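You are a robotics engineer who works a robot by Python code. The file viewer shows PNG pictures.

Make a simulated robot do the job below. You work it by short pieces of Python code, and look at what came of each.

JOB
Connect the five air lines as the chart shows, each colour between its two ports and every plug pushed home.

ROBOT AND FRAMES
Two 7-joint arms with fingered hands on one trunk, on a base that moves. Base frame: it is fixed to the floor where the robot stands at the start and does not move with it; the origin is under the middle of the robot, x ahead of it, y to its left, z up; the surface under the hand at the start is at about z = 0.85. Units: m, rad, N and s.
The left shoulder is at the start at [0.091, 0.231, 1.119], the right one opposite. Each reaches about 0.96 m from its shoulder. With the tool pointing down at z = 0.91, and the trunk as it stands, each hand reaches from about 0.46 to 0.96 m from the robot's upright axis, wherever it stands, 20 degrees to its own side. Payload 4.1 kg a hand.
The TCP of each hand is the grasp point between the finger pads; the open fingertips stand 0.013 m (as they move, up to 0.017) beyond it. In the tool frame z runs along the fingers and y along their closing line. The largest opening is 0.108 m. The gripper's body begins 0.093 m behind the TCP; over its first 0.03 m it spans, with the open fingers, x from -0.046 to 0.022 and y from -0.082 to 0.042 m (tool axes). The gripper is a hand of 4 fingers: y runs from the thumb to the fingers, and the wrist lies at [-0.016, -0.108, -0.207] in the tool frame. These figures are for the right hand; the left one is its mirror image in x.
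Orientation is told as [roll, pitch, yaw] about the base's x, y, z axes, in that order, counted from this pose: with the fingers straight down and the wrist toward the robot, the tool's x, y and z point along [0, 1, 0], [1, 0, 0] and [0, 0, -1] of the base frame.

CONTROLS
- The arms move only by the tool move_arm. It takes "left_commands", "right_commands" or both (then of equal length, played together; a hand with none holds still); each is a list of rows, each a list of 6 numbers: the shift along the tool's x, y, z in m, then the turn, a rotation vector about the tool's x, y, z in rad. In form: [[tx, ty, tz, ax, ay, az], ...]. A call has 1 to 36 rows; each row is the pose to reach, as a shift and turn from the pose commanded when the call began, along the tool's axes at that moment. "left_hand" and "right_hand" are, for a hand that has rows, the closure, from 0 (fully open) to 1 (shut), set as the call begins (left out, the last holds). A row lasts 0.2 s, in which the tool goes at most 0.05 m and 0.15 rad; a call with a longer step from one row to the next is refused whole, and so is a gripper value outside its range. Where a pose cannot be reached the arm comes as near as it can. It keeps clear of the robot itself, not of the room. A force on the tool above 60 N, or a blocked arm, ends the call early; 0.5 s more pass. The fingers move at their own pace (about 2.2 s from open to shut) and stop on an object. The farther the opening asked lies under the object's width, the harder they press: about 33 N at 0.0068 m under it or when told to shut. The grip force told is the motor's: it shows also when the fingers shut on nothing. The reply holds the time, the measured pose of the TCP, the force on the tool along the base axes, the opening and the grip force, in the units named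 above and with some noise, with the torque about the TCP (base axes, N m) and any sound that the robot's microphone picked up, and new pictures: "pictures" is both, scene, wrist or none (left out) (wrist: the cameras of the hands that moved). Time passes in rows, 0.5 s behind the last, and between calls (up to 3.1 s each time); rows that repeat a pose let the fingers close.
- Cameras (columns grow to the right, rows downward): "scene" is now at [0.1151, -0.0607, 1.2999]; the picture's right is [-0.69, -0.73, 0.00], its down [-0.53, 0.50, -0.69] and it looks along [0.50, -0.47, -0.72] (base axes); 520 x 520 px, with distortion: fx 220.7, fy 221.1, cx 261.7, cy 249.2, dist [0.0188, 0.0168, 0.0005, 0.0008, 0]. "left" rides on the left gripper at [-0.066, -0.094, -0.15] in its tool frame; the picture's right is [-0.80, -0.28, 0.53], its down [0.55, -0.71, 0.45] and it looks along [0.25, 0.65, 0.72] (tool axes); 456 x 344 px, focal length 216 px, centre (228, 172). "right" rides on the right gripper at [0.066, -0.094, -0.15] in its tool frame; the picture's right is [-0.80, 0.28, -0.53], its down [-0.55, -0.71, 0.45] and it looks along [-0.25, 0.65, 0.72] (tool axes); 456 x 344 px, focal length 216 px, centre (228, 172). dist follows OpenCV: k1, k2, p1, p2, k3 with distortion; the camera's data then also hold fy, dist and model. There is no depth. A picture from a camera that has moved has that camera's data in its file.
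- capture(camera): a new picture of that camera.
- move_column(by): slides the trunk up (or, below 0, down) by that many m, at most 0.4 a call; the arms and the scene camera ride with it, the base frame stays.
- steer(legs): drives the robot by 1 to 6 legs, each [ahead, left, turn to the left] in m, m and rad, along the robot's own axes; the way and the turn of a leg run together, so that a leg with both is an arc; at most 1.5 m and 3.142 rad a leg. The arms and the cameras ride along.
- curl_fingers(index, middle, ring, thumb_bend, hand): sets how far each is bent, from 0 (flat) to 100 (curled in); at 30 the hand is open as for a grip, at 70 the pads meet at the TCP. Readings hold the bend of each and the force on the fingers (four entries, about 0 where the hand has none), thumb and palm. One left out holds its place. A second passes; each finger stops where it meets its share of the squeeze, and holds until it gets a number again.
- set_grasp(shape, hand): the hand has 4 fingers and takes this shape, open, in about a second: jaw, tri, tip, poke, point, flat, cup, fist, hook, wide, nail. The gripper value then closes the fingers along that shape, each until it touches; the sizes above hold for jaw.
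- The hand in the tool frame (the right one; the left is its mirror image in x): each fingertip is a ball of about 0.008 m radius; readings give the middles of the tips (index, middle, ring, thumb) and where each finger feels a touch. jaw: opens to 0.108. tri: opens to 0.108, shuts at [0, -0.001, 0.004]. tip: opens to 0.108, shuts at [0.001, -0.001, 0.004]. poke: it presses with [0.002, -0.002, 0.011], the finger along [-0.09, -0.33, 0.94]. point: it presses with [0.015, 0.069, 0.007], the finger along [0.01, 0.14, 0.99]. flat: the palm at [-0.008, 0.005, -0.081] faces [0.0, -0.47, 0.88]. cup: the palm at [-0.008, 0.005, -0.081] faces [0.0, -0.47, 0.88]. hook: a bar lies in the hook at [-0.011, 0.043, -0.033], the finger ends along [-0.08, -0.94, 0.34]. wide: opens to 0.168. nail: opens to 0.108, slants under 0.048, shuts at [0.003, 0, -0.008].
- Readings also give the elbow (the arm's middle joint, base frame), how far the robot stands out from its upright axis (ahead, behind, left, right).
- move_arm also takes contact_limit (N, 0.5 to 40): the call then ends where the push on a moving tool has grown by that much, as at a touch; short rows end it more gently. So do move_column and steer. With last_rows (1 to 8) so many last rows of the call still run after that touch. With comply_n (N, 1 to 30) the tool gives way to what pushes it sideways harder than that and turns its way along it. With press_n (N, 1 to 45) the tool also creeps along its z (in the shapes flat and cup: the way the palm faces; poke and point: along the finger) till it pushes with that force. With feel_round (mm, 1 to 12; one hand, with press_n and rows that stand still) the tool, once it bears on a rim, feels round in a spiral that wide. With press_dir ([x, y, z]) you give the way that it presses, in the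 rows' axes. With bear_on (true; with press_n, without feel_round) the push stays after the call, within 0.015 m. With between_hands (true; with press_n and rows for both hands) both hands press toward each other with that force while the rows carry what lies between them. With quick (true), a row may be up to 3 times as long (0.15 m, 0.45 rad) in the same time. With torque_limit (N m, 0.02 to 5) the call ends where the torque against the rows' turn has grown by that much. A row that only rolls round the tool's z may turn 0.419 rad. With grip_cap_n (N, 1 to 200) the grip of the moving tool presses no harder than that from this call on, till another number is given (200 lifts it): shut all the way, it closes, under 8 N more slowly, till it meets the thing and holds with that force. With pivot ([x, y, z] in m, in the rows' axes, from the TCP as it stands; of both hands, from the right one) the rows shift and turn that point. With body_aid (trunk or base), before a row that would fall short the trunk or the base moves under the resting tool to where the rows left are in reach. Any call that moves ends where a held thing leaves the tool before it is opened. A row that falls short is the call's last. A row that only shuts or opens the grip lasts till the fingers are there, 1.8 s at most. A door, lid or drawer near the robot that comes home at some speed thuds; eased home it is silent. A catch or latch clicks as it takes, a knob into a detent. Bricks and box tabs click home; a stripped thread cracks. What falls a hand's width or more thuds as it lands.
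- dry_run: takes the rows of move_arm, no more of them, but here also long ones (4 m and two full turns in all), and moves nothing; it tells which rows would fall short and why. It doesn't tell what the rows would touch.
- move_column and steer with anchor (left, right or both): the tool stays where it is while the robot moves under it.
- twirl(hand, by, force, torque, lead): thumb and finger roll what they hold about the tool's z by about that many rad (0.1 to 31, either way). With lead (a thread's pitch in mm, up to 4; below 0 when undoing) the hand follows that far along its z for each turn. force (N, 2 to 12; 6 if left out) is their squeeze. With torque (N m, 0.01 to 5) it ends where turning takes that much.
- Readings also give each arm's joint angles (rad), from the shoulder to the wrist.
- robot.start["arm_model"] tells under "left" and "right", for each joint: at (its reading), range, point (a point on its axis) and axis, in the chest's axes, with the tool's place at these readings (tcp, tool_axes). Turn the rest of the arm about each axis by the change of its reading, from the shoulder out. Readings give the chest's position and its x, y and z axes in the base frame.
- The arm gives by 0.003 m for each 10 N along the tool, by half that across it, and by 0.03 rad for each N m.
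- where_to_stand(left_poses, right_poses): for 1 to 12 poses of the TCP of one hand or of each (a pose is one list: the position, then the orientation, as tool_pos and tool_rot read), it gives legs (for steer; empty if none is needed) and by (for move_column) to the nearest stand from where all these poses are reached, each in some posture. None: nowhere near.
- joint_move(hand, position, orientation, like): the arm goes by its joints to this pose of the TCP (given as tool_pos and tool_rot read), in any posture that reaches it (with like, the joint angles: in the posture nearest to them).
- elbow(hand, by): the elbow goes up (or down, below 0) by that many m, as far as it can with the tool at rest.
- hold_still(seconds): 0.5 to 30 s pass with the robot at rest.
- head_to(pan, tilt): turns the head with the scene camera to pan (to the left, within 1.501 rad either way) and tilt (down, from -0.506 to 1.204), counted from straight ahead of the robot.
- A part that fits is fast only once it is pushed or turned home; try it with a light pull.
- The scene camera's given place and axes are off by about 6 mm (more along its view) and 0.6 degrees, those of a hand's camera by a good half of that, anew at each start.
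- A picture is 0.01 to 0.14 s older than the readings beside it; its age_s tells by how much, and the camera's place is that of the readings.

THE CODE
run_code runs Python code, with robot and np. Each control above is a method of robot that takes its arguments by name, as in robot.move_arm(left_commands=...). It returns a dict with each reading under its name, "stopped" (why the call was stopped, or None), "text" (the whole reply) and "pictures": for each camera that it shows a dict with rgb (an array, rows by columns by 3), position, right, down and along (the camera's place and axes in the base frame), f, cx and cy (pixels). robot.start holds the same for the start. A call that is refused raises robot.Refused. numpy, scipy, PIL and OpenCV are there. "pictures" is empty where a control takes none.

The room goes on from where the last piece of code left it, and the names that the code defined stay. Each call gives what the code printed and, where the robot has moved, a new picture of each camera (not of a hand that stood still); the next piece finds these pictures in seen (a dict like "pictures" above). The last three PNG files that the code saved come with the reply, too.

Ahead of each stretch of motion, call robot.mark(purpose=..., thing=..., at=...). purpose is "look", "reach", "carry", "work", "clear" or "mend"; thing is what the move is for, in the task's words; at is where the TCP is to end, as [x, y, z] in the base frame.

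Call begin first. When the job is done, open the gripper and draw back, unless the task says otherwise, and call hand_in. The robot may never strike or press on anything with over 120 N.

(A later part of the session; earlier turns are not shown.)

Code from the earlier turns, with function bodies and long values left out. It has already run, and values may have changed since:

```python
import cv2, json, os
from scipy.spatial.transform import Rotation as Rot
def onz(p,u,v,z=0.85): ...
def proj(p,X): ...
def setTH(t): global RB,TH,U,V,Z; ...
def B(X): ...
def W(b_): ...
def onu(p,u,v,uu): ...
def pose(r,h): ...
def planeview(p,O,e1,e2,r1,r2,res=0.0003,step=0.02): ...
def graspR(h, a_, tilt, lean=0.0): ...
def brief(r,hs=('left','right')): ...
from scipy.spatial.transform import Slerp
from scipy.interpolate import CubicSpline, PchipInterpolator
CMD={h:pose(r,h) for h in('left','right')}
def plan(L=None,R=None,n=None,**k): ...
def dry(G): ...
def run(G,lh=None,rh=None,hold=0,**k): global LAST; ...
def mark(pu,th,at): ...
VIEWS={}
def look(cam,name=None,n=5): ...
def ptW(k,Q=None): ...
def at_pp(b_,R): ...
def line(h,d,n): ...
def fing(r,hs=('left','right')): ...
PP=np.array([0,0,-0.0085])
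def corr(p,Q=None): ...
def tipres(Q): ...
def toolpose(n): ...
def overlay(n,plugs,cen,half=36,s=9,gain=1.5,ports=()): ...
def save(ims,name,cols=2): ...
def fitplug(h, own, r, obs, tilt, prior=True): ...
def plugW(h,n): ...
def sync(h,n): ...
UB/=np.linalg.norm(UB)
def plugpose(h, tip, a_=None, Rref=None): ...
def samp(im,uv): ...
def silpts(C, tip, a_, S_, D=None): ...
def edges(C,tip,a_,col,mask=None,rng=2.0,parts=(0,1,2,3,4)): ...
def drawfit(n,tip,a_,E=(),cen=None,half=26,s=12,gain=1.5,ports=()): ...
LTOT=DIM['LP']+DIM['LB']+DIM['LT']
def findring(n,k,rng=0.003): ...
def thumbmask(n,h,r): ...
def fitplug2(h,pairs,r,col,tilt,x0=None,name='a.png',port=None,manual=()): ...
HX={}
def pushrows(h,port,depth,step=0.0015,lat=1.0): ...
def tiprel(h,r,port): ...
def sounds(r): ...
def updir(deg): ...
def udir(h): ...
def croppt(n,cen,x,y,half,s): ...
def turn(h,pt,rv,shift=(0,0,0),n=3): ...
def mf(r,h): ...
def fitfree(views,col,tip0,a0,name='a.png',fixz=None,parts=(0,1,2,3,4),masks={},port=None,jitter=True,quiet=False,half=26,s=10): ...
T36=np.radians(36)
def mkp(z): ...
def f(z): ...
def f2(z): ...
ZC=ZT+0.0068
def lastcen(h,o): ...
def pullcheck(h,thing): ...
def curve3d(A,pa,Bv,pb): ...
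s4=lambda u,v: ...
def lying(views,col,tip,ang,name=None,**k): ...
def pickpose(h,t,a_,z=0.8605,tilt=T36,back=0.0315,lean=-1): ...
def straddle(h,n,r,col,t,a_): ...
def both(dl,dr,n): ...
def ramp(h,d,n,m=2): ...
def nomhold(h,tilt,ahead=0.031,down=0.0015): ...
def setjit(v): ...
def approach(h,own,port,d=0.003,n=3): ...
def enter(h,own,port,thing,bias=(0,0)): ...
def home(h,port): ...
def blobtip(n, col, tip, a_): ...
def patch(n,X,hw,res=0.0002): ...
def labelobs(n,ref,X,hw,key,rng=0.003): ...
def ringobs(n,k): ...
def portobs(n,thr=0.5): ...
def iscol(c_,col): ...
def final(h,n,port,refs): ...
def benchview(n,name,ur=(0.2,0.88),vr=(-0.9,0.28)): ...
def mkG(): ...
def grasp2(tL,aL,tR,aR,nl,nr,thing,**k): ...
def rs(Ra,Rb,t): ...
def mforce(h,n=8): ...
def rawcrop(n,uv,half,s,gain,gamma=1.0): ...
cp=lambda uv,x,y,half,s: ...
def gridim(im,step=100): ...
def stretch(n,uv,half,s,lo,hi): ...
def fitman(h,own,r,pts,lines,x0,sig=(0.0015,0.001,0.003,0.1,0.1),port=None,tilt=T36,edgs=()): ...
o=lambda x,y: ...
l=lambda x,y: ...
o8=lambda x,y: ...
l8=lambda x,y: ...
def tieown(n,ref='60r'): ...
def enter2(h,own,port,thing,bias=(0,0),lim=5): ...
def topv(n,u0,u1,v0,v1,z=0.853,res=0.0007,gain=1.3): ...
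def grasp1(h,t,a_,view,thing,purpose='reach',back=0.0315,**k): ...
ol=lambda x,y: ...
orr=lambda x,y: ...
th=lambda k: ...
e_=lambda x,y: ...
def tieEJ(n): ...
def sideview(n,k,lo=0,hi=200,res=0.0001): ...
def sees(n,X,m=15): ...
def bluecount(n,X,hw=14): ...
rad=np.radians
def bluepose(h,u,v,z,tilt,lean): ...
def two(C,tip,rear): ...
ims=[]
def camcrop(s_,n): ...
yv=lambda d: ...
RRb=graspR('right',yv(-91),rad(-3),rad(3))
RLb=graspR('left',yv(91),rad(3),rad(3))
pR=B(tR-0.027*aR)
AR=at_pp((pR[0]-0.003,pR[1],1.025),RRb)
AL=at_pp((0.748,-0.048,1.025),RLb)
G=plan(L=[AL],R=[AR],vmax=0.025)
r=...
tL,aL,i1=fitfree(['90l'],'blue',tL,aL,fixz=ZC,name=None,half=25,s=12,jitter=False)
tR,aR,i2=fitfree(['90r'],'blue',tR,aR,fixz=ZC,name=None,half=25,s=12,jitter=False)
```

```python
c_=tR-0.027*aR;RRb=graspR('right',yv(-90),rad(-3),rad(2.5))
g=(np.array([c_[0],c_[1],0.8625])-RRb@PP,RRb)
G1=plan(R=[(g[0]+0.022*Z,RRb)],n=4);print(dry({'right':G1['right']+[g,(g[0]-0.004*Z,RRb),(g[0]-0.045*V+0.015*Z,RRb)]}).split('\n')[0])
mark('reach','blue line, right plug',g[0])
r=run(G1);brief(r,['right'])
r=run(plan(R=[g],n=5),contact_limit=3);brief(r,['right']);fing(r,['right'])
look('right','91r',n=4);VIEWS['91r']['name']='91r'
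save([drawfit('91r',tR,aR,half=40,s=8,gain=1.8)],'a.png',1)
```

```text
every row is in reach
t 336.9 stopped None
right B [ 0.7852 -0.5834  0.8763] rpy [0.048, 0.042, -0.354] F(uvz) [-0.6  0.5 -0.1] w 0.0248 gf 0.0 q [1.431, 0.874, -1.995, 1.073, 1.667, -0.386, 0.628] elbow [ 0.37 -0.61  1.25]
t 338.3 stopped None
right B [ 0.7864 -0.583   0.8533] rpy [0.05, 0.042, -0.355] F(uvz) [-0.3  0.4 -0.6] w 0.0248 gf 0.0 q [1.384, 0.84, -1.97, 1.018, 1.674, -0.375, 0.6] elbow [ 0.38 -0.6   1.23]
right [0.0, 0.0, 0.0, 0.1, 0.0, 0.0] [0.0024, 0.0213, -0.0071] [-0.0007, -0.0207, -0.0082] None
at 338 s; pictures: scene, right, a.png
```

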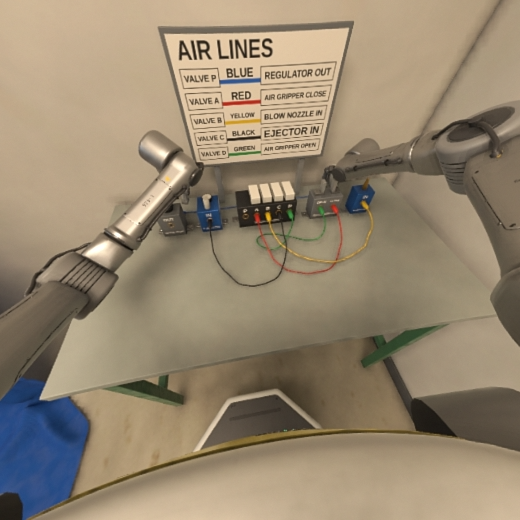

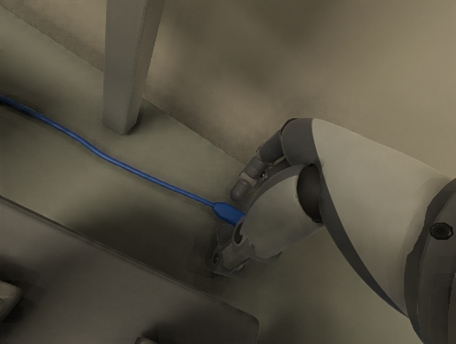

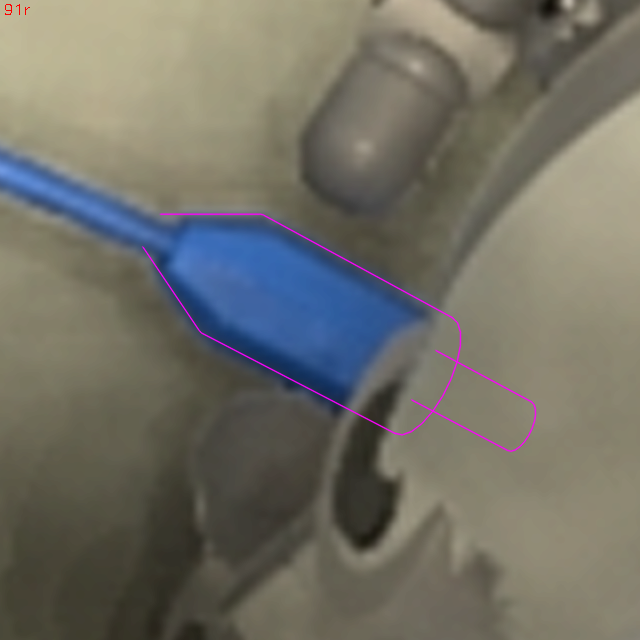

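```python
h='right'
r=run(line(h,(0,0,0),5),press_n=3);brief(r,[h]);fing(r,[h])
r=run(line(h,(0,0,0),5),rh=1.0,grip_cap_n=10,press_n=3);brief(r,[h]);fing(r,[h])
p0,Rs=CMD[h]
G=plan(R=[(p0+W((0,-0.003,0.010)),Rs),(p0+W((0,-0.022,0.018)),Rs),(p0+W((0,-0.047,0.02)),Rs)],n=7)
mark('carry','blue line',G['right'][-1][0])
r=run(G);brief(r,[h]);fing(r,[h])
look('left','92l',n=8);look('right','92r',n=6)
for n in('92l','92r'):VIEWS[n]['name']=n
save([gridim(rawcrop('92l',(250,225),40,8,1.8)),gridim(rawcrop('92r',(230,215),40,8,2.2))],'a.png',2)
```

```text
t 339.7 stopped None
right B [ 0.7866 -0.5828  0.8505] rpy [0.05, 0.039, -0.354] F(uvz) [ 0.8 -0.5  2.9] w 0.0253 gf 0.1 q [1.379, 0.836, -1.967, 1.011, 1.674, -0.372, 0.597] elbow [ 0.38 -0.6   1.23]
right [2.9, 0.0, 0.0, 0.0, 0.1, 0.0] [0.0019, 0.0201, -0.0073] [-0.0007, -0.0207, -0.0082] [[0.0055, 0.0177, 0.001], None, None, None]
t 341.8 stopped None
right B [ 0.7867 -0.5833  0.85  ] rpy [0.05, 0.044, -0.354] F(uvz) [ 1.6 -1.2  3.6] w 0.0114 gf 10.2 q [1.377, 0.836, -1.967, 1.009, 1.672, -0.372, 0.6] elbow [ 0.38 -0.6   1.22]
right [10.9, 0.0, 0.0, 0.0, 8.8, 0.1] [0.0031, 0.0128, -0.0094] [0.0015, -0.0124, -0.0092] [[0.0041, 0.0082, -0.0068], None, None, [0.0016, -0.0064, -0.0098]]
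t 343.6 stopped None
right B [ 0.7862 -0.6303  0.8689] rpy [0.052, 0.042, -0.353] F(uvz) [0.4 0.8 0. ] w 0.0111 gf 10.4 q [1.33, 0.883, -1.803, 0.918, 1.794, -0.475, 0.332] elbow [ 0.37 -0.62  1.22]
right [8.2, 0.1, 0.0, 0.0, 8.2, 0.0] [0.0029, 0.0125, -0.008] [0.0015, -0.0124, -0.0092] [[0.0037, 0.0078, -0.0074], None, None, [0.002, -0.0062, -0.0093]]
at 344 s; pictures: scene, right, a.png
```

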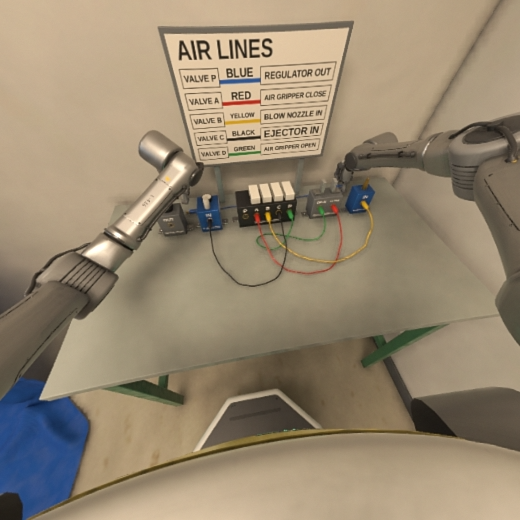

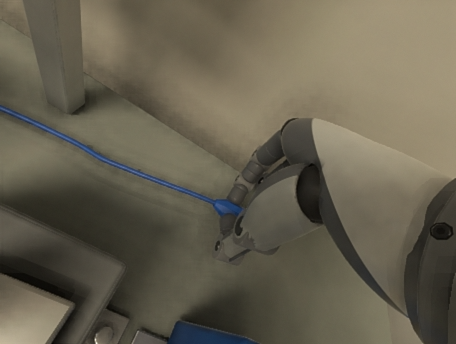

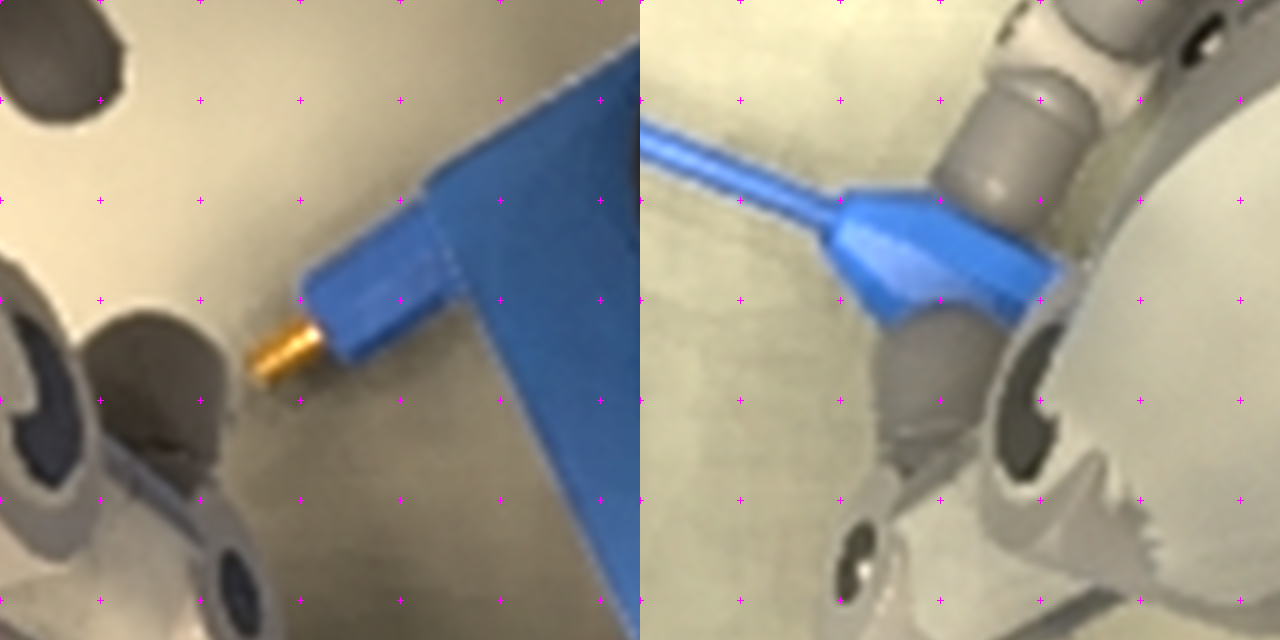

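```python
Cl=corr(VIEWS['92l'])
tp=onz(Cl,*cp((250,225),255,368,40,8),ZC);rr=onz(Cl,*cp((250,225),440,250,40,8),ZC);a0=(tp-rr)/np.linalg.norm(tp-rr)
tL,aL,i1=fitfree(['92l'],'blue',tp,a0,fixz=ZC,name='a.png',half=25,s=12,jitter=False,parts=(0,1,3,4))
sync('left','92l')
c_=tL-0.027*aL;print(B(c_))
RLb=graspR('left',yv(91),rad(3),rad(2.5))
g=(np.array([c_[0],c_[1],0.8625])-RLb@PP,RLb)
print(dry({'left':[(g[0]+0.03*Z,RLb),g,(g[0]-0.004*Z,RLb)]}).split('\n')[0])
```

```text
tip [ 0.7579 -0.023   0.8571] a [-0.049  0.999  0.   ] yaw 92.8 n [54] rms 0.28 
[ 0.7592 -0.0499  0.8571]
every row is in reach
at 344 s; pictures: scene, a.png
```

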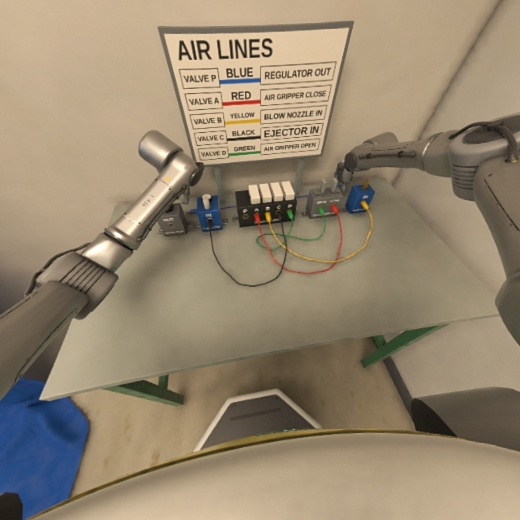

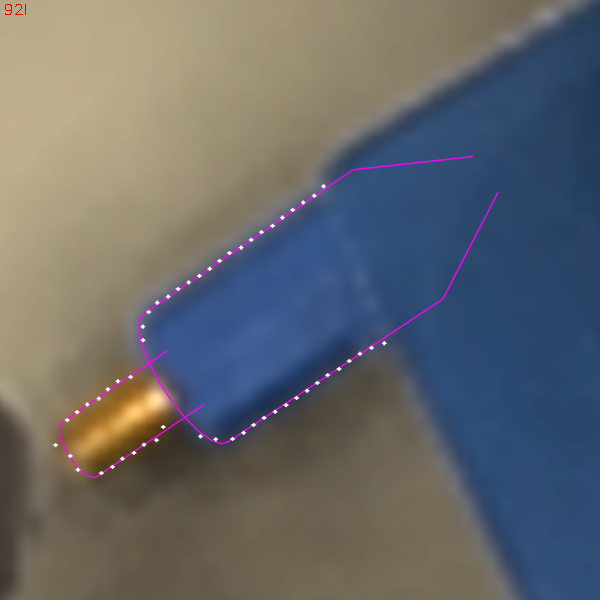

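```python
h='left'
mark('reach','blue line, left plug',g[0])
r=run(plan(L=[(g[0]+0.04*Z,RLb)],n=3));brief(r,[h]);fing(r,[h])
r=run(plan(L=[g],n=8),contact_limit=3);brief(r,[h]);fing(r,[h])
if not r['stopped']:
    look('left','93l',n=3);VIEWS['93l']['name']='93l'
    save([drawfit('93l',tL,aL,half=40,s=8,gain=1.8)],'a.png',1)
    r=run(line(h,(0,0,0),5),press_n=3);brief(r,[h]);fing(r,[h])
    if max(r['left_finger forces'])>0.8 and pose(r,h)[0][2]<0.8545:
        r=run(line(h,(0,0,0),5),lh=1.0,grip_cap_n=10,press_n=3);brief(r,[h]);fing(r,[h])
        mark('carry','blue line',CMD[h][0]+0.018*Z)
        r=run(line(h,(0,0,0.018),3));brief(r);fing(r)
```

```text
t 344.6 stopped None
left B [ 0.7593 -0.0506  0.895 ] rpy [0.053, 0.041, -0.327] F(uvz) [ 0.1  0.4 -1.2] w 0.0261 gf 0.0 q [0.892, 0.319, -0.614, 1.267, 0.328, -1.382, 0.728] elbow [0.36 0.11 1.03]
left [0.0, 0.1, 0.1, 0.0, 0.0, 0.0] [-0.0021, 0.0207, -0.007] [0.0001, -0.0209, -0.0091] None
t 346.8 stopped None
left B [ 0.7588 -0.0513  0.8539] rpy [0.05, 0.04, -0.324] F(uvz) [ 0.1 -0.1  0.1] w 0.0261 gf 0.1 q [0.859, 0.297, -0.635, 1.203, 0.298, -1.297, 0.735] elbow [0.35 0.1  1.02]
left [0.0, 0.0, 0.1, 0.0, 0.0, 0.0] [-0.0021, 0.0207, -0.007] [0.0001, -0.0209, -0.0091] None
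t 348.0 stopped None
left B [ 0.7591 -0.0496  0.8513] rpy [0.051, 0.036, -0.327] F(uvz) [ 1.6 -0.2  2.9] w 0.0267 gf 0.1 q [0.853, 0.295, -0.637, 1.196, 0.295, -1.285, 0.735] elbow [0.35 0.1  1.01]
left [3.2, 0.1, 0.0, 0.0, 0.0, 0.0] [-0.0011, 0.0212, -0.0081] [0.0001, -0.0209, -0.0091] [[-0.0053, 0.0182, 0.0011], None, None, None]
t 350.3 stopped None
left B [ 0.7604 -0.0505  0.8507] rpy [0.05, 0.039, -0.327] F(uvz) [ 1.1 -1.   3.5] w 0.0111 gf 10.7 q [0.853, 0.295, -0.635, 1.196, 0.295, -1.285, 0.735] elbow [0.35 0.1  1.01]
left [10.2, 0.0, 0.1, 0.0, 7.8, 0.1] [-0.0037, 0.0131, -0.0082] [-0.0023, -0.0117, -0.009] [[-0.0041, 0.0095, -0.0055], None, None, [-0.0022, -0.0063, -0.0088]]
t 351.1 stopped None
left B [ 0.7586 -0.0511  0.867 ] rpy [0.05, 0.04, -0.327] F(uvz) [ 0.   0.2 -0.2] w 0.0099 gf 10.1 q [0.866, 0.302, -0.623, 1.223, 0.304, -1.323, 0.73] elbow [0.36 0.1  1.02]
right B [ 0.7861 -0.6301  0.8689] rpy [0.052, 0.042, -0.353] F(uvz) [ 0.2  0.2 -0.8] w 0.0111 gf 10.2 q [1.33, 0.883, -1.805, 0.918, 1.792, -0.475, 0.335] elbow [ 0.37 -0.62  1.22]
left [7.4, 0.0, 0.1, 0.0, 7.3, 0.1] [-0.0037, 0.0131, -0.0082] [-0.0023, -0.0117, -0.009] [[-0.0021, 0.0083, -0.0082], None, None, [-0.0022, -0.0053, -0.0099]]
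right [8.3, 0.1, 0.0, 0.0, 8.2, 0.1] [0.0029, 0.0125, -0.008] [0.0015, -0.0124, -0.0092] [[0.0028, 0.0077, -0.0077], None, None, [0.0019, -0.0058, -0.0102]]
at 351 s; pictures: scene, left, a.png
```

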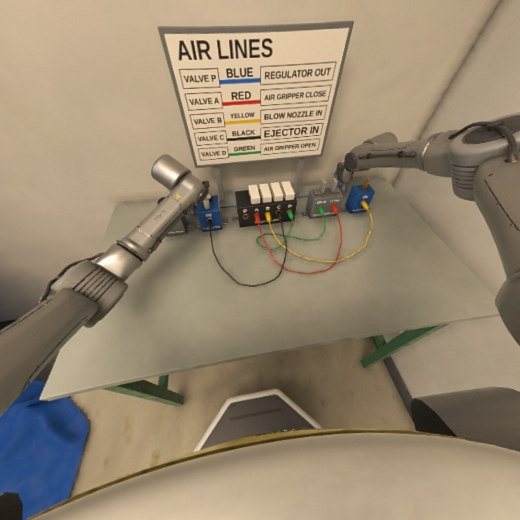

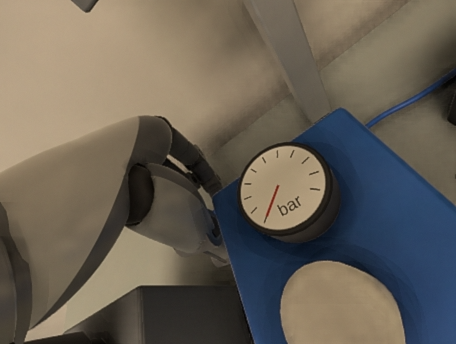

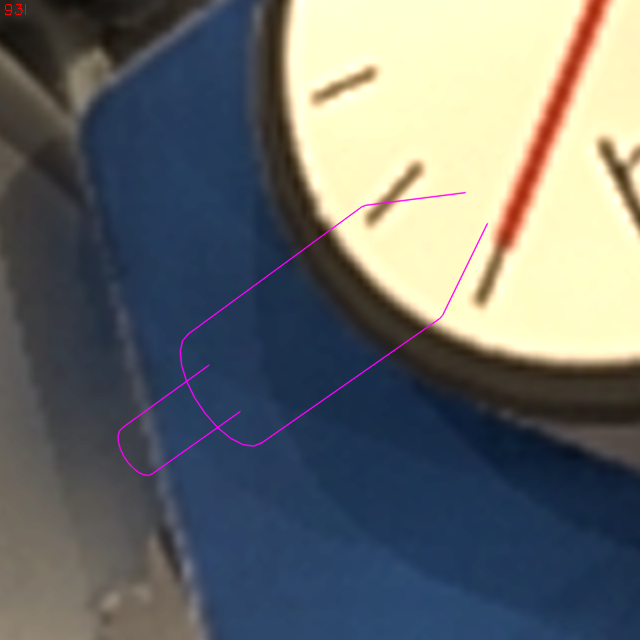

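```python
CMD['right']=pose(r,'right')
pl,Rl=CMD['left'];pr,Rr=CMD['right']
G=plan(L=[(pl+W((0,0.001,0.016)),Rl)],R=[(pr+W((-0.003,0.009,0.016)),Rr)],n=2)
mark('carry','blue line',pr+W((-0.003,0.009,0.106)))
r=run(G);brief(r)
r=robot.move_column(by=0.09);LAST=r;brief(r);fing(r)
look('left','94l',n=6);look('right','94r',n=6);look('scene','94s',n=6)
for n in('94l','94r','94s'):VIEWS[n]['name']=n
sync('left','94l');sync('right','94r')
save([topv('94s',0.30,0.70,-0.45,0.1)],'a.png',1)
```

```text
t 352.0 stopped None
left B [ 0.7605 -0.048   0.8839] rpy [0.05, 0.04, -0.327] F(uvz) [-0.3  0.4 -0.3] w 0.0099 gf 10.4 q [0.878, 0.309, -0.611, 1.25, 0.314, -1.36, 0.723] elbow [0.36 0.1  1.02]
right B [ 0.7818 -0.62    0.8853] rpy [0.05, 0.043, -0.354] F(uvz) [-0.4 -0.6 -0.2] w 0.0111 gf 10.4 q [1.375, 0.918, -1.857, 1.012, 1.733, -0.459, 0.442] elbow [ 0.36 -0.63  1.24]
t 353.6 stopped None
left B [ 0.7592 -0.0504  0.9717] rpy [0.051, 0.04, -0.326] F(uvz) [-0.1  0.6  0.3] w 0.0101 gf 9.4 q [0.88, 0.312, -0.613, 1.255, 0.318, -1.363, 0.724] elbow [0.36 0.11 1.11]
right B [ 0.7841 -0.6216  0.9739] rpy [0.052, 0.044, -0.355] F(uvz) [ 0.6 -0.2  0.2] w 0.0111 gf 9.8 q [1.391, 0.92, -1.881, 1.016, 1.758, -0.452, 0.436] elbow [ 0.36 -0.63  1.33]
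left [8.1, 0.0, 0.0, 0.0, 8.1, 0.0] [-0.0037, 0.0131, -0.0082] [-0.0023, -0.0117, -0.009] [[-0.003, 0.0084, -0.0082], None, None, [-0.002, -0.0063, -0.0092]]
right [8.2, 0.0, 0.1, 0.1, 8.1, 0.1] [0.0029, 0.0125, -0.008] [0.0015, -0.0124, -0.0092] [[0.0036, 0.0087, -0.0076], None, None, [0.0022, -0.0063, -0.0092]]
at 354 s; pictures: scene, right, left, a.png
```

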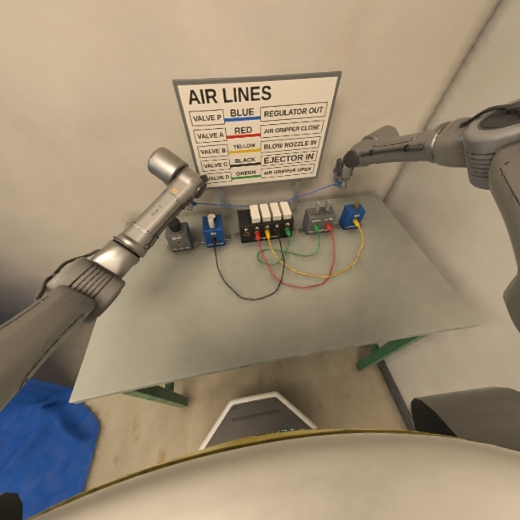

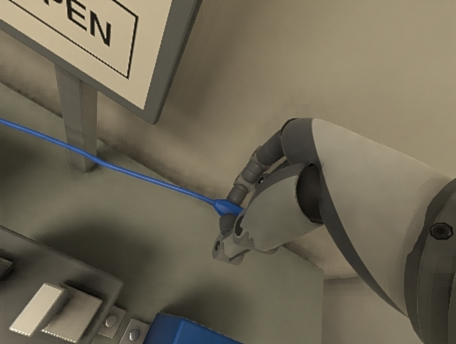

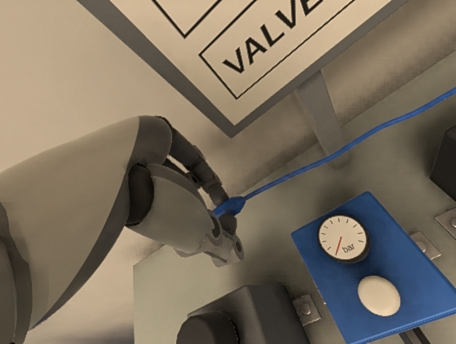

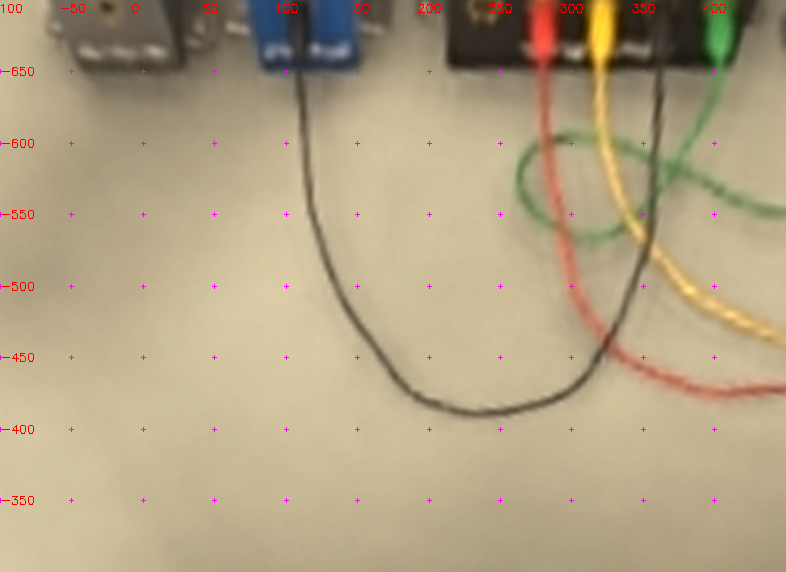

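```python
RL0=CMD['left'][1];RR0=CMD['right'][1]
RL1=graspR('left',yv(-2),rad(3),rad(2.5));RR1=graspR('right',yv(-2),rad(-3),rad(2.5))
Lw=[at_pp((0.748,-0.045,1.025),RL0),at_pp((0.70,-0.04,1.065),RL0),at_pp((0.61,-0.025,1.055),rs(RL0,RL1,0.2)),at_pp((0.53,-0.012,1.0),rs(RL0,RL1,0.6)),at_pp((0.51,0.0,0.93),rs(RL0,RL1,0.95)),at_pp((0.555,0.006,0.885),RL1),at_pp((0.58,0.008,0.872),RL1)]
Rw=[at_pp((0.768,-0.615,1.03),RR0),at_pp((0.715,-0.608,1.072),RR0),at_pp((0.61,-0.565,1.062),rs(RR0,RR1,0.2)),at_pp((0.51,-0.43,1.01),rs(RR0,RR1,0.6)),at_pp((0.46,-0.28,0.94),rs(RR0,RR1,0.95)),at_pp((0.49,-0.215,0.89),RR1),at_pp((0.52,-0.205,0.872),RR1)]
def syncpath(Ws,vmax=0.034,wmax=0.11):
    # both hands pass their waypoints together
    P={h:np.array([CMD[h][0]]+[w[0] for w in Ws[h]]) for h in Ws};Rr={h:[CMD[h][1]]+[w[1] for w in Ws[h]] for h in Ws}
    m=len(next(iter(Ws.values())))
    d=[max(max(np.linalg.norm(P[h][i+1]-P[h][i])/vmax,Rot.from_matrix(Rr[h][i].T@Rr[h][i+1]).magnitude()/wmax) for h in Ws) for i in range(m)]
    s=np.r_[0,np.cumsum(d)];n=int(np.ceil(s[-1]*1.12));x=np.arange(1,n+1)/n;x=np.clip((0.7*x+0.3*(0.5-0.5*np.cos(np.pi*x)))*s[-1],0,s[-1])
    return {h:list(zip(PchipInterpolator(s,P[h])(x),Slerp(s,Rot.from_matrix(np.array(Rr[h])))(x).as_matrix())) for h in Ws}
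G=syncpath({'left':Lw,'right':Rw})
for h,b in(('left',(0.58,0.008)),('right',(0.52,-0.205))):
    Rf=G[h][-1][1];G[h]+=[at_pp((*b,0.866),Rf),at_pp((*b,0.8625),Rf)]
print(len(G['left']),dry(G).split('\n')[0])
print([round(float(np.linalg.norm((a[0]+a[1]@PP)-(b[0]+b[1]@PP))),3) for a,b in zip(G['left'],G['right'])])
print('now',np.linalg.norm(CMD['left'][0]-CMD['right'][0]))
print(max(np.linalg.norm(G['right'][i+1][0]-G['right'][i][0]) for i in range(len(G['right'])-1)))
```

```text
27 every row is in reach
[0.572, 0.571, 0.57, 0.569, 0.568, 0.564, 0.557, 0.547, 0.532, 0.515, 0.496, 0.475, 0.453, 0.429, 0.405, 0.379, 0.352, 0.327, 0.304, 0.285, 0.264, 0.245, 0.233, 0.227, 0.221, 0.221, 0.221]
now 0.5730655019262086
0.033842416965564
at 354 s; pictures: scene
```

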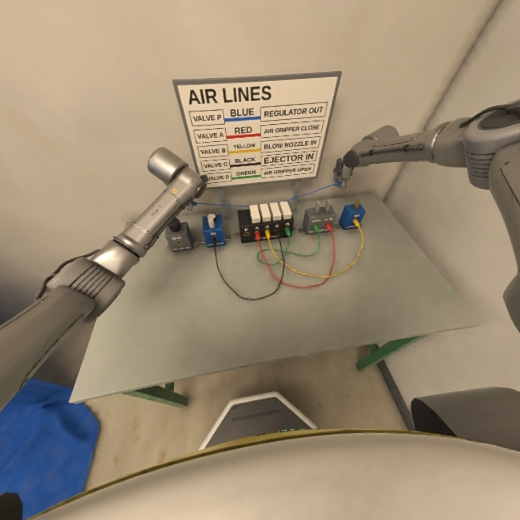

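```python
mark('carry','blue line to the front of the ports',G['right'][-1][0])
r=run(G);brief(r);fing(r);print(sounds(r))
```

```text
t 360.6 stopped None
left B [0.58   0.0096 0.856 ] rpy [0.053, 0.041, -1.955] F(uvz) [-0.   0.3 -0.8] w 0.0102 gf 10.1 q [0.585, 0.635, -0.607, 1.56, 1.316, -1.299, -1.005] elbow [0.27 0.25 1.08]
right B [ 0.5184 -0.2033  0.853 ] rpy [0.047, 0.044, 1.18] F(uvz) [0.3 1.2 0.3] w 0.0107 gf 9.9 q [1.614, 0.461, -2.414, 1.667, 1.114, 0.18, 0.421] elbow [ 0.43 -0.46  1.35]
left [7.6, 0.0, 0.0, 0.0, 7.7, 0.1] [-0.0037, 0.0131, -0.0082] [-0.0023, -0.0117, -0.009] [[-0.0031, 0.0076, -0.0078], None, None, [-0.0024, -0.0057, -0.0085]]
right [8.3, 0.0, 0.0, 0.0, 8.4, 0.0] [0.0029, 0.0125, -0.008] [0.0015, -0.0124, -0.0092] [[0.0033, 0.0081, -0.0079], None, None, [0.0024, -0.0042, -0.009]]
[]
at 361 s; pictures: scene, right, left
```

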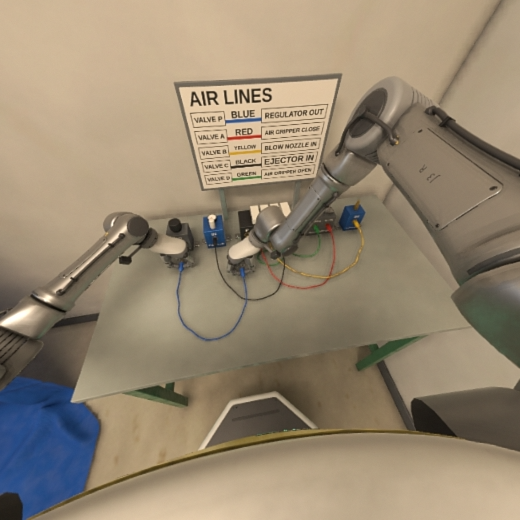

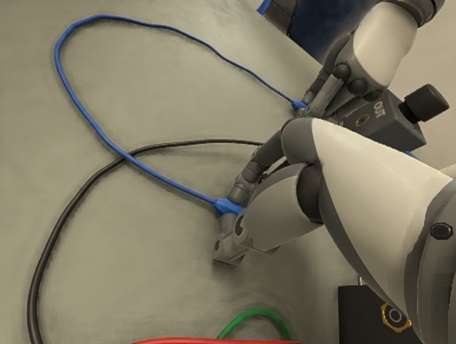

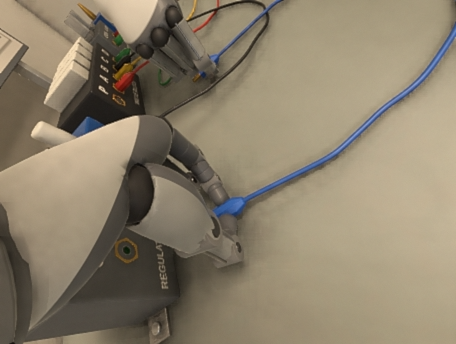

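```python
look('left','95l',n=8);look('right','95r',n=8)
for n in('95l','95r'):VIEWS[n]['name']=n
pl,Rl=CMD['left'];pr,Rr=CMD['right']
mark('carry','blue line, lay the plugs down',pr-0.001*Z)
r=run({'left':[(pl-0.002*Z,Rl),(pl-0.003*Z,Rl)],'right':[(pr-0.0005*Z,Rr),(pr-0.001*Z,Rr)]});brief(r);fing(r)
G={}
for h in('left','right'):
    p0,Rs=CMD[h];pp=p0+Rs@PP;Rn=graspR(h,yv(-2),T36,rad(-1));pe=pp-0.005*yv(-2)+0.005*Z
    xs=[0,0,0.08,0.26,0.48,0.70,0.89,1.0]
    G[h]=[]
    for i,x in enumerate(xs):
        Rx=rs(Rs,Rn,x);q=pp+(pe-pp)*x+0.0015*Z*(i>0)*(1-x);G[h].append((q-Rx@PP,Rx))
print(dry(G).split('\n')[0])
mark('reach','blue line plugs, plugging grip',G['right'][-1][0])
r=run(G,lh=0.75,rh=0.75);brief(r);fing(r)
look('left','96l',n=8);look('right','96r',n=8)
for n in('96l','96r'):VIEWS[n]['name']=n;print(setjit(n))
ims=[]
for h in('left','right'):
    p0,Rs=CMD[h];cen=p0+Rs@PP;cen[2]=ZC
    for n in(('96l','96r') if h=='left' else('96r','96l')): ims.append(gridim(overlay(n,[],cen,half=30,s=10,gain=1.4)))
save(ims,'a.png',2)
```

```text
t 361.5 stopped None
left B [0.5785 0.0076 0.8536] rpy [0.053, 0.041, -1.955] F(uvz) [-0.5  0.4 -0.2] w 0.0102 gf 10.1 q [0.585, 0.632, -0.609, 1.555, 1.314, -1.295, -1.011] elbow [0.27 0.24 1.08]
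right B [ 0.518  -0.2039  0.852 ] rpy [0.049, 0.049, 1.182] F(uvz) [ 0.1 -0.9 -0.2] w 0.0108 gf 10.6 q [1.611, 0.464, -2.409, 1.669, 1.112, 0.175, 0.417] elbow [ 0.43 -0.46  1.35]
left [7.6, 0.1, 0.0, 0.1, 7.7, 0.0] [-0.0037, 0.0131, -0.0082] [-0.0023, -0.0117, -0.009] [[-0.0031, 0.0077, -0.008], None, None, [-0.0023, -0.006, -0.0087]]
right [8.4, 0.1, 0.0, 0.1, 8.4, 0.0] [0.0029, 0.0125, -0.008] [0.0017, -0.0115, -0.0093] [[0.0027, 0.0075, -0.0076], None, None, [0.0021, -0.0049, -0.0089]]
every row is in reach
t 365.3 stopped None
left B [0.58   0.0081 0.8591] rpy [0.625, -0.019, -1.956] F(uvz) [-0.3  0.8  0.2] w 0.0274 gf 0.0 q [0.274, 0.656, -0.536, 1.861, 0.972, -0.857, -1.203] elbow [0.16 0.27 1.03]
right B [ 0.5171 -0.2036  0.8573] rpy [-0.63, -0.015, 1.184] F(uvz) [0.2 0.1 0.3] w 0.0277 gf 0.2 q [0.801, 0.724, -1.553, 1.869, -0.024, -0.581, 0.297] elbow [ 0.3  -0.62  1.13]
left [0.1, 0.0, 0.0, 0.0, 0.1, 0.1] [-0.002, 0.0209, -0.0084] [-0.0007, -0.0224, -0.0088] None
right [0.0, 0.0, 0.0, 0.0, 0.1, 0.0] [0.0026, 0.0215, -0.0073] [0.0005, -0.0219, -0.0091] None
['OUT']
['P']
at 365 s; pictures: scene, right, left, a.png
```

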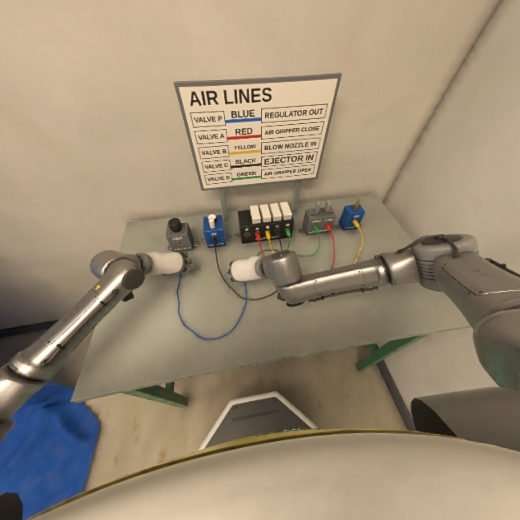

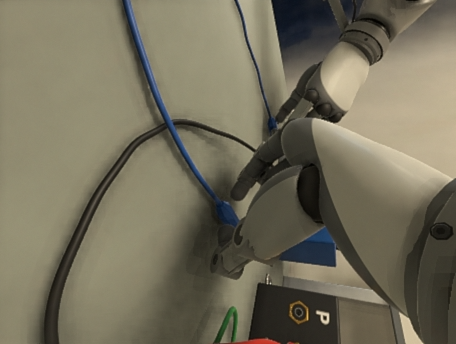

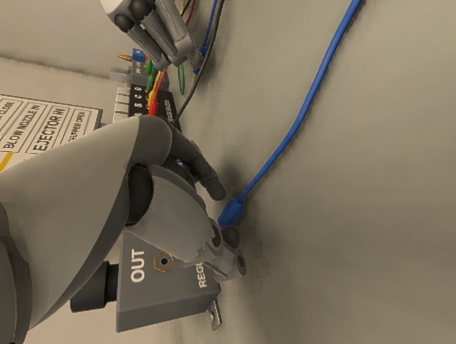

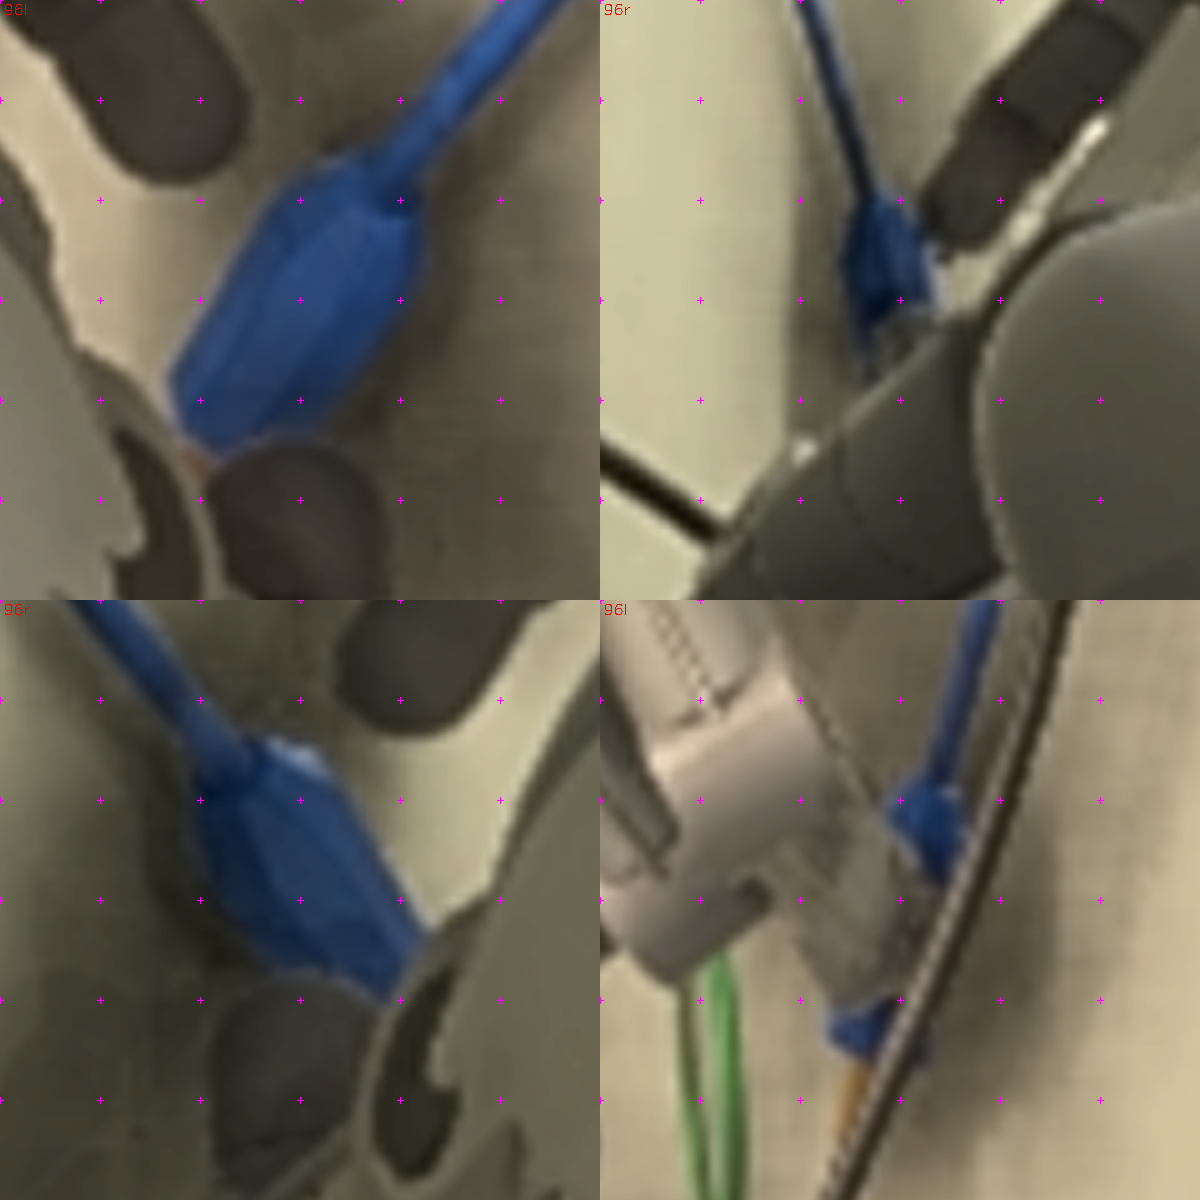

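```python
FT={};ims=[]
for h,xy in(('left',(385,185)),('right',(228,765-600))):
    n='96'+h[0];p0,Rs=CMD[h];cen=p0+Rs@PP;cen[2]=ZC
    rear=onz(corr(VIEWS[n]),*croppt(n,cen,*xy,30,10),ZC);a0=yv(-2)
    t,a_,im=fitfree2([n],'blue',rear+LTOT*a0,a0,fixz=ZC,name=None,half=25,s=12,jitter=False,masks={n:thumbmask(n,h,r)})
    pt,Rt=toolpose(n);ft=np.array(r[h+'_fingertips']);m=pt+Rt@((ft[0]+ft[3])/2)
    print(h,'pinch rel. tip (along, left, up)',np.round([(m-t)@a_*1000,(m-t)@np.cross(Z,a_)*1000,(m-t)[2]*1000],1))
    FT[h]=(t,a_);ims+=im+[drawfit('96r' if h=='left' else '96l',t,a_,half=25,s=12)]
save(ims,'a.png',2)
```

```text
tip [0.6028 0.0069 0.8571] a [ 0.997 -0.076  0.   ] yaw -4.4 n [38] rms 0.4 
left pinch rel. tip (along, left, up) [-29.5  -0.3   7. ]
tip [ 0.5438 -0.2026  0.8571] a [1.    0.015 0.   ] yaw 0.9 n [30] rms 0.56 
right pinch rel. tip (along, left, up) [-33.2   0.7   6. ]
at 365 s; pictures: a.png
```

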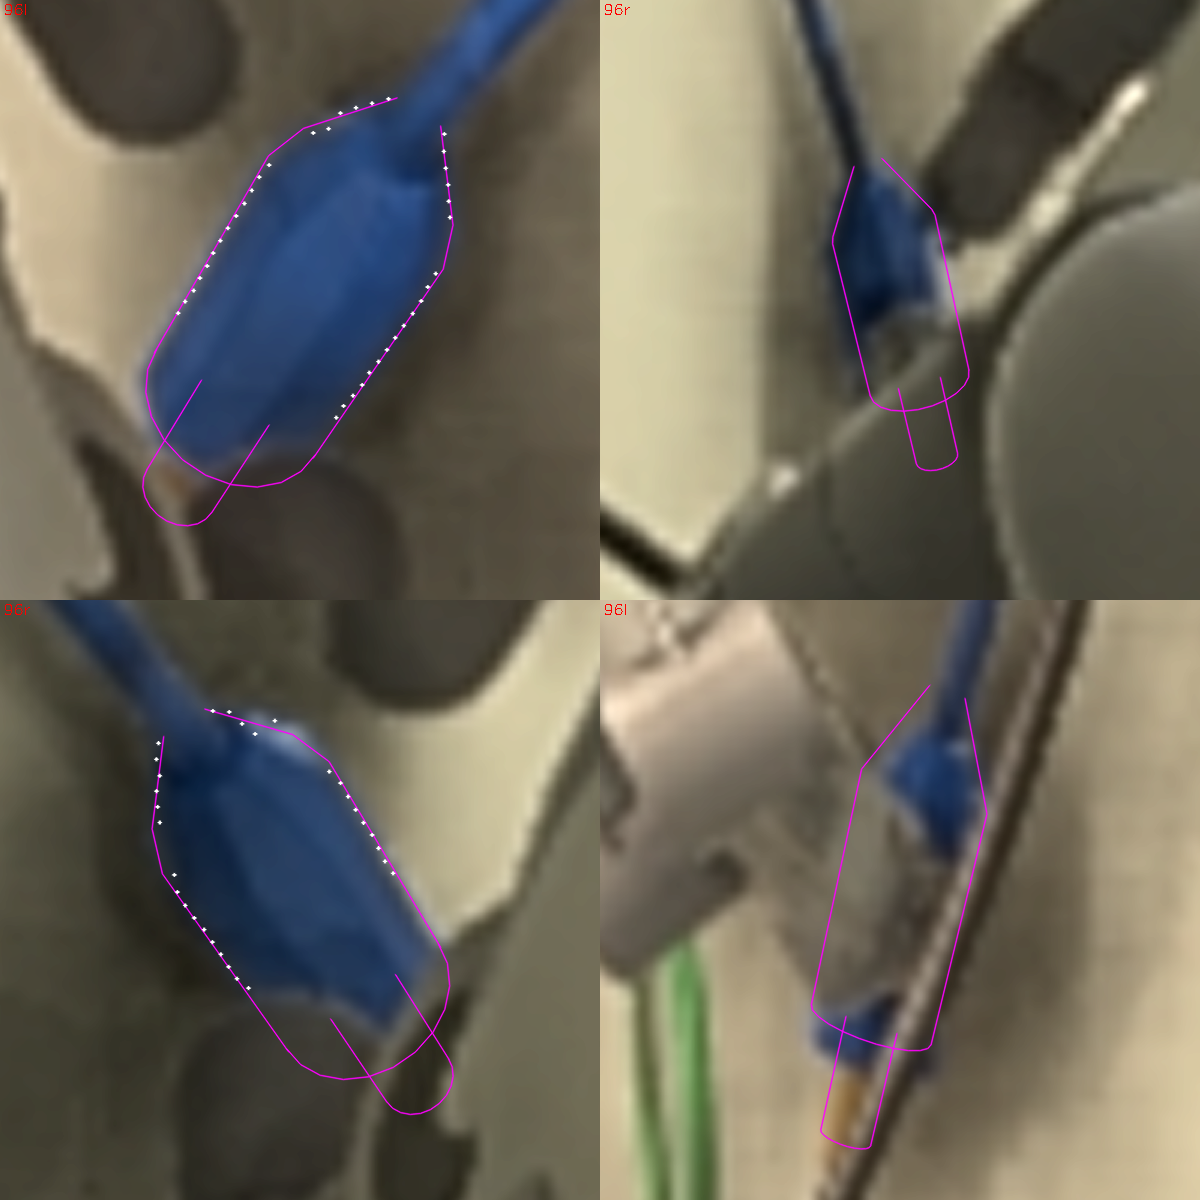

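```python
G={}
for h,da in(('left',-0.0015),('right',0.001)):
    sync(h,'96'+h[0]);p0,Rs=CMD[h];t,a_=FT[h];Rn=graspR(h,a_,T36,rad(-1));pp=p0+Rs@PP
    side=np.cross(Z,a_);q=pp+da*a_-((pp-t)@side)*side-0.003*Z
    G[h]=[((pp+q)/2-rs(Rs,Rn,0.5)@PP,rs(Rs,Rn,0.5)),(q-Rn@PP,Rn)]
mark('reach','blue line plugs',G['right'][-1][0])
r=run(G);brief(r)
r=run(both((0,0,0),(0,0,0),5),press_n=3);brief(r);fing(r)
r=run(both((0,0,0),(0,0,0),5),lh=1.0,rh=1.0,grip_cap_n=10,press_n=3);fing(r)
nomhold('left',T36,0.032,0.002);nomhold('right',T36,0.033,0.002)
RRf=graspR('right',UB,T36,rad(10));RLf=graspR('left',UB,T36,0.)
gR=plugpose('right',ptW('P')-0.009*UB,Rref=RRf);off=W((-0.008,0,0.005))
pl,Rl=CMD['left'];pr,Rr=CMD['right']
G=syncpath({'left':[(pl+0.016*Z,Rl),at_pp((0.585,0.0,0.93),RLf),at_pp((0.60,-0.012,0.965),RLf)],'right':[(pr+0.016*Z,Rr),(gR[0]+W((-0.045,0.008,0.012)),gR[1]),(gR[0]+off,gR[1])]},vmax=0.018,wmax=0.08)
G['right']+=[(gR[0]+0.35*off,gR[1]),gR];G['left']+=[G['left'][-1]]*2
print(len(G['left']),dry(G).split('\n')[0])
ok=all(0.008<r[h+'_width']<0.013 for h in('left','right'));print(ok)
if ok:
    mark('carry','blue line to valve P',gR[0])
    r=run(G,grip_cap_n=12);brief(r);fing(r)
    look('left','97l',n=10);look('right','97r',n=10)
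    fitplug2('right',[('97r','97l')],r,'blue',T36,x0=HX['right'],port='P')
```

```text
t 366.1 stopped None
left B [0.5784 0.0088 0.8564] rpy [0.633, -0.012, -1.999] F(uvz) [-0.7 -0.5  1.6] w 0.0274 gf 0.1 q [0.283, 0.674, -0.55, 1.85, 1.019, -0.848, -1.26] elbow [0.17 0.28 1.04]
right B [ 0.5205 -0.2027  0.8559] rpy [-0.628, -0.019, 1.233] F(uvz) [0.7 0.2 0. ] w 0.0277 gf 0.0 q [0.817, 0.735, -1.569, 1.85, -0.01, -0.513, 0.269] elbow [ 0.3  -0.62  1.13]
t 367.5 stopped None
left B [0.5793 0.0081 0.8539] rpy [0.633, -0.012, -1.997] F(uvz) [ 0.2 -0.3  1.5] w 0.0272 gf 0.1 q [0.288, 0.67, -0.552, 1.836, 1.026, -0.843, -1.269] elbow [0.17 0.28 1.04]
right B [ 0.5214 -0.2029  0.854 ] rpy [-0.628, -0.021, 1.233] F(uvz) [-1.4 -1.4  3.7] w 0.0279 gf 0.1 q [0.815, 0.73, -1.566, 1.836, -0.009, -0.503, 0.269] elbow [ 0.3  -0.62  1.13]
left [0.4, 0.0, 0.0, 0.0, 1.1, 0.0] [-0.0014, 0.0209, -0.0082] [-0.0007, -0.0224, -0.0088] [[-0.0052, 0.0193, 0.0012], None, None, [-0.0049, -0.018, 0.0007]]
right [1.9, 0.0, 0.0, 0.0, 2.0, 0.0] [0.0006, 0.0209, -0.0085] [0.0005, -0.0219, -0.0091] [[0.0049, 0.0177, 0.0013], None, None, [0.0051, -0.0171, -0.0007]]
left [10.4, 0.0, 0.0, 0.0, 9.0, 0.0] [-0.0028, 0.0129, -0.0078] [-0.0022, -0.0122, -0.009] [[-0.003, 0.008, -0.0056], None, None, [-0.003, -0.0065, -0.0069]]
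right [9.1, 0.0, 0.0, 0.1, 9.1, 0.0] [0.0036, 0.013, -0.0082] [0.0016, -0.0124, -0.0088] [[0.0032, 0.0081, -0.0067], None, None, [0.0019, -0.0055, -0.0073]]
10 every row is in reach
True
t 372.4 stopped None
left B [ 0.6061 -0.009   0.9577] rpy [0.628, -0.006, -1.918] F(uvz) [0.7 0.1 0.1] w 0.01 gf 5.7 q [0.4, 0.668, -0.499, 1.984, 0.913, -1.031, -0.979] elbow [0.21 0.27 1.05]
right B [ 0.6185 -0.2383  0.898 ] rpy [-0.628, 0.172, 1.229] F(uvz) [0.2 0.3 0. ] w 0.0093 gf 6.0 q [1.15, 0.744, -1.724, 1.745, 0.379, -0.506, 0.124] elbow [ 0.37 -0.59  1.23]
left [4.9, 0.1, 0.1, 0.0, 4.8, 0.0] [-0.0029, 0.0125, -0.0085] [-0.0022, -0.0122, -0.009] [[-0.0023, 0.008, -0.0083], None, None, [-0.0025, -0.0057, -0.009]]
right [4.4, 0.0, 0.1, 0.0, 4.5, 0.1] [0.0026, 0.014, -0.0069] [0.0016, -0.0124, -0.0088] [[0.0025, 0.0077, -0.0078], None, None, [0.0021, -0.0063, -0.0073]]
right ahead,y,down [32.1  0.4  2.6] yaw,pitchdown [-1.  -3.4] ± [1.8 1.6] tipB [ 0.6449 -0.2361  0.902 ] aB [0.998 0.002 0.061]
{'97r': ([1.7, 0.6, 0.3], []), '97l': ([-0.4, 0.6, -0.3], ['OUT'])}
tip - port (u,v,z mm) [-7.2  0.5  0.2]
at 372 s; pictures: scene, right, left, a.png
```

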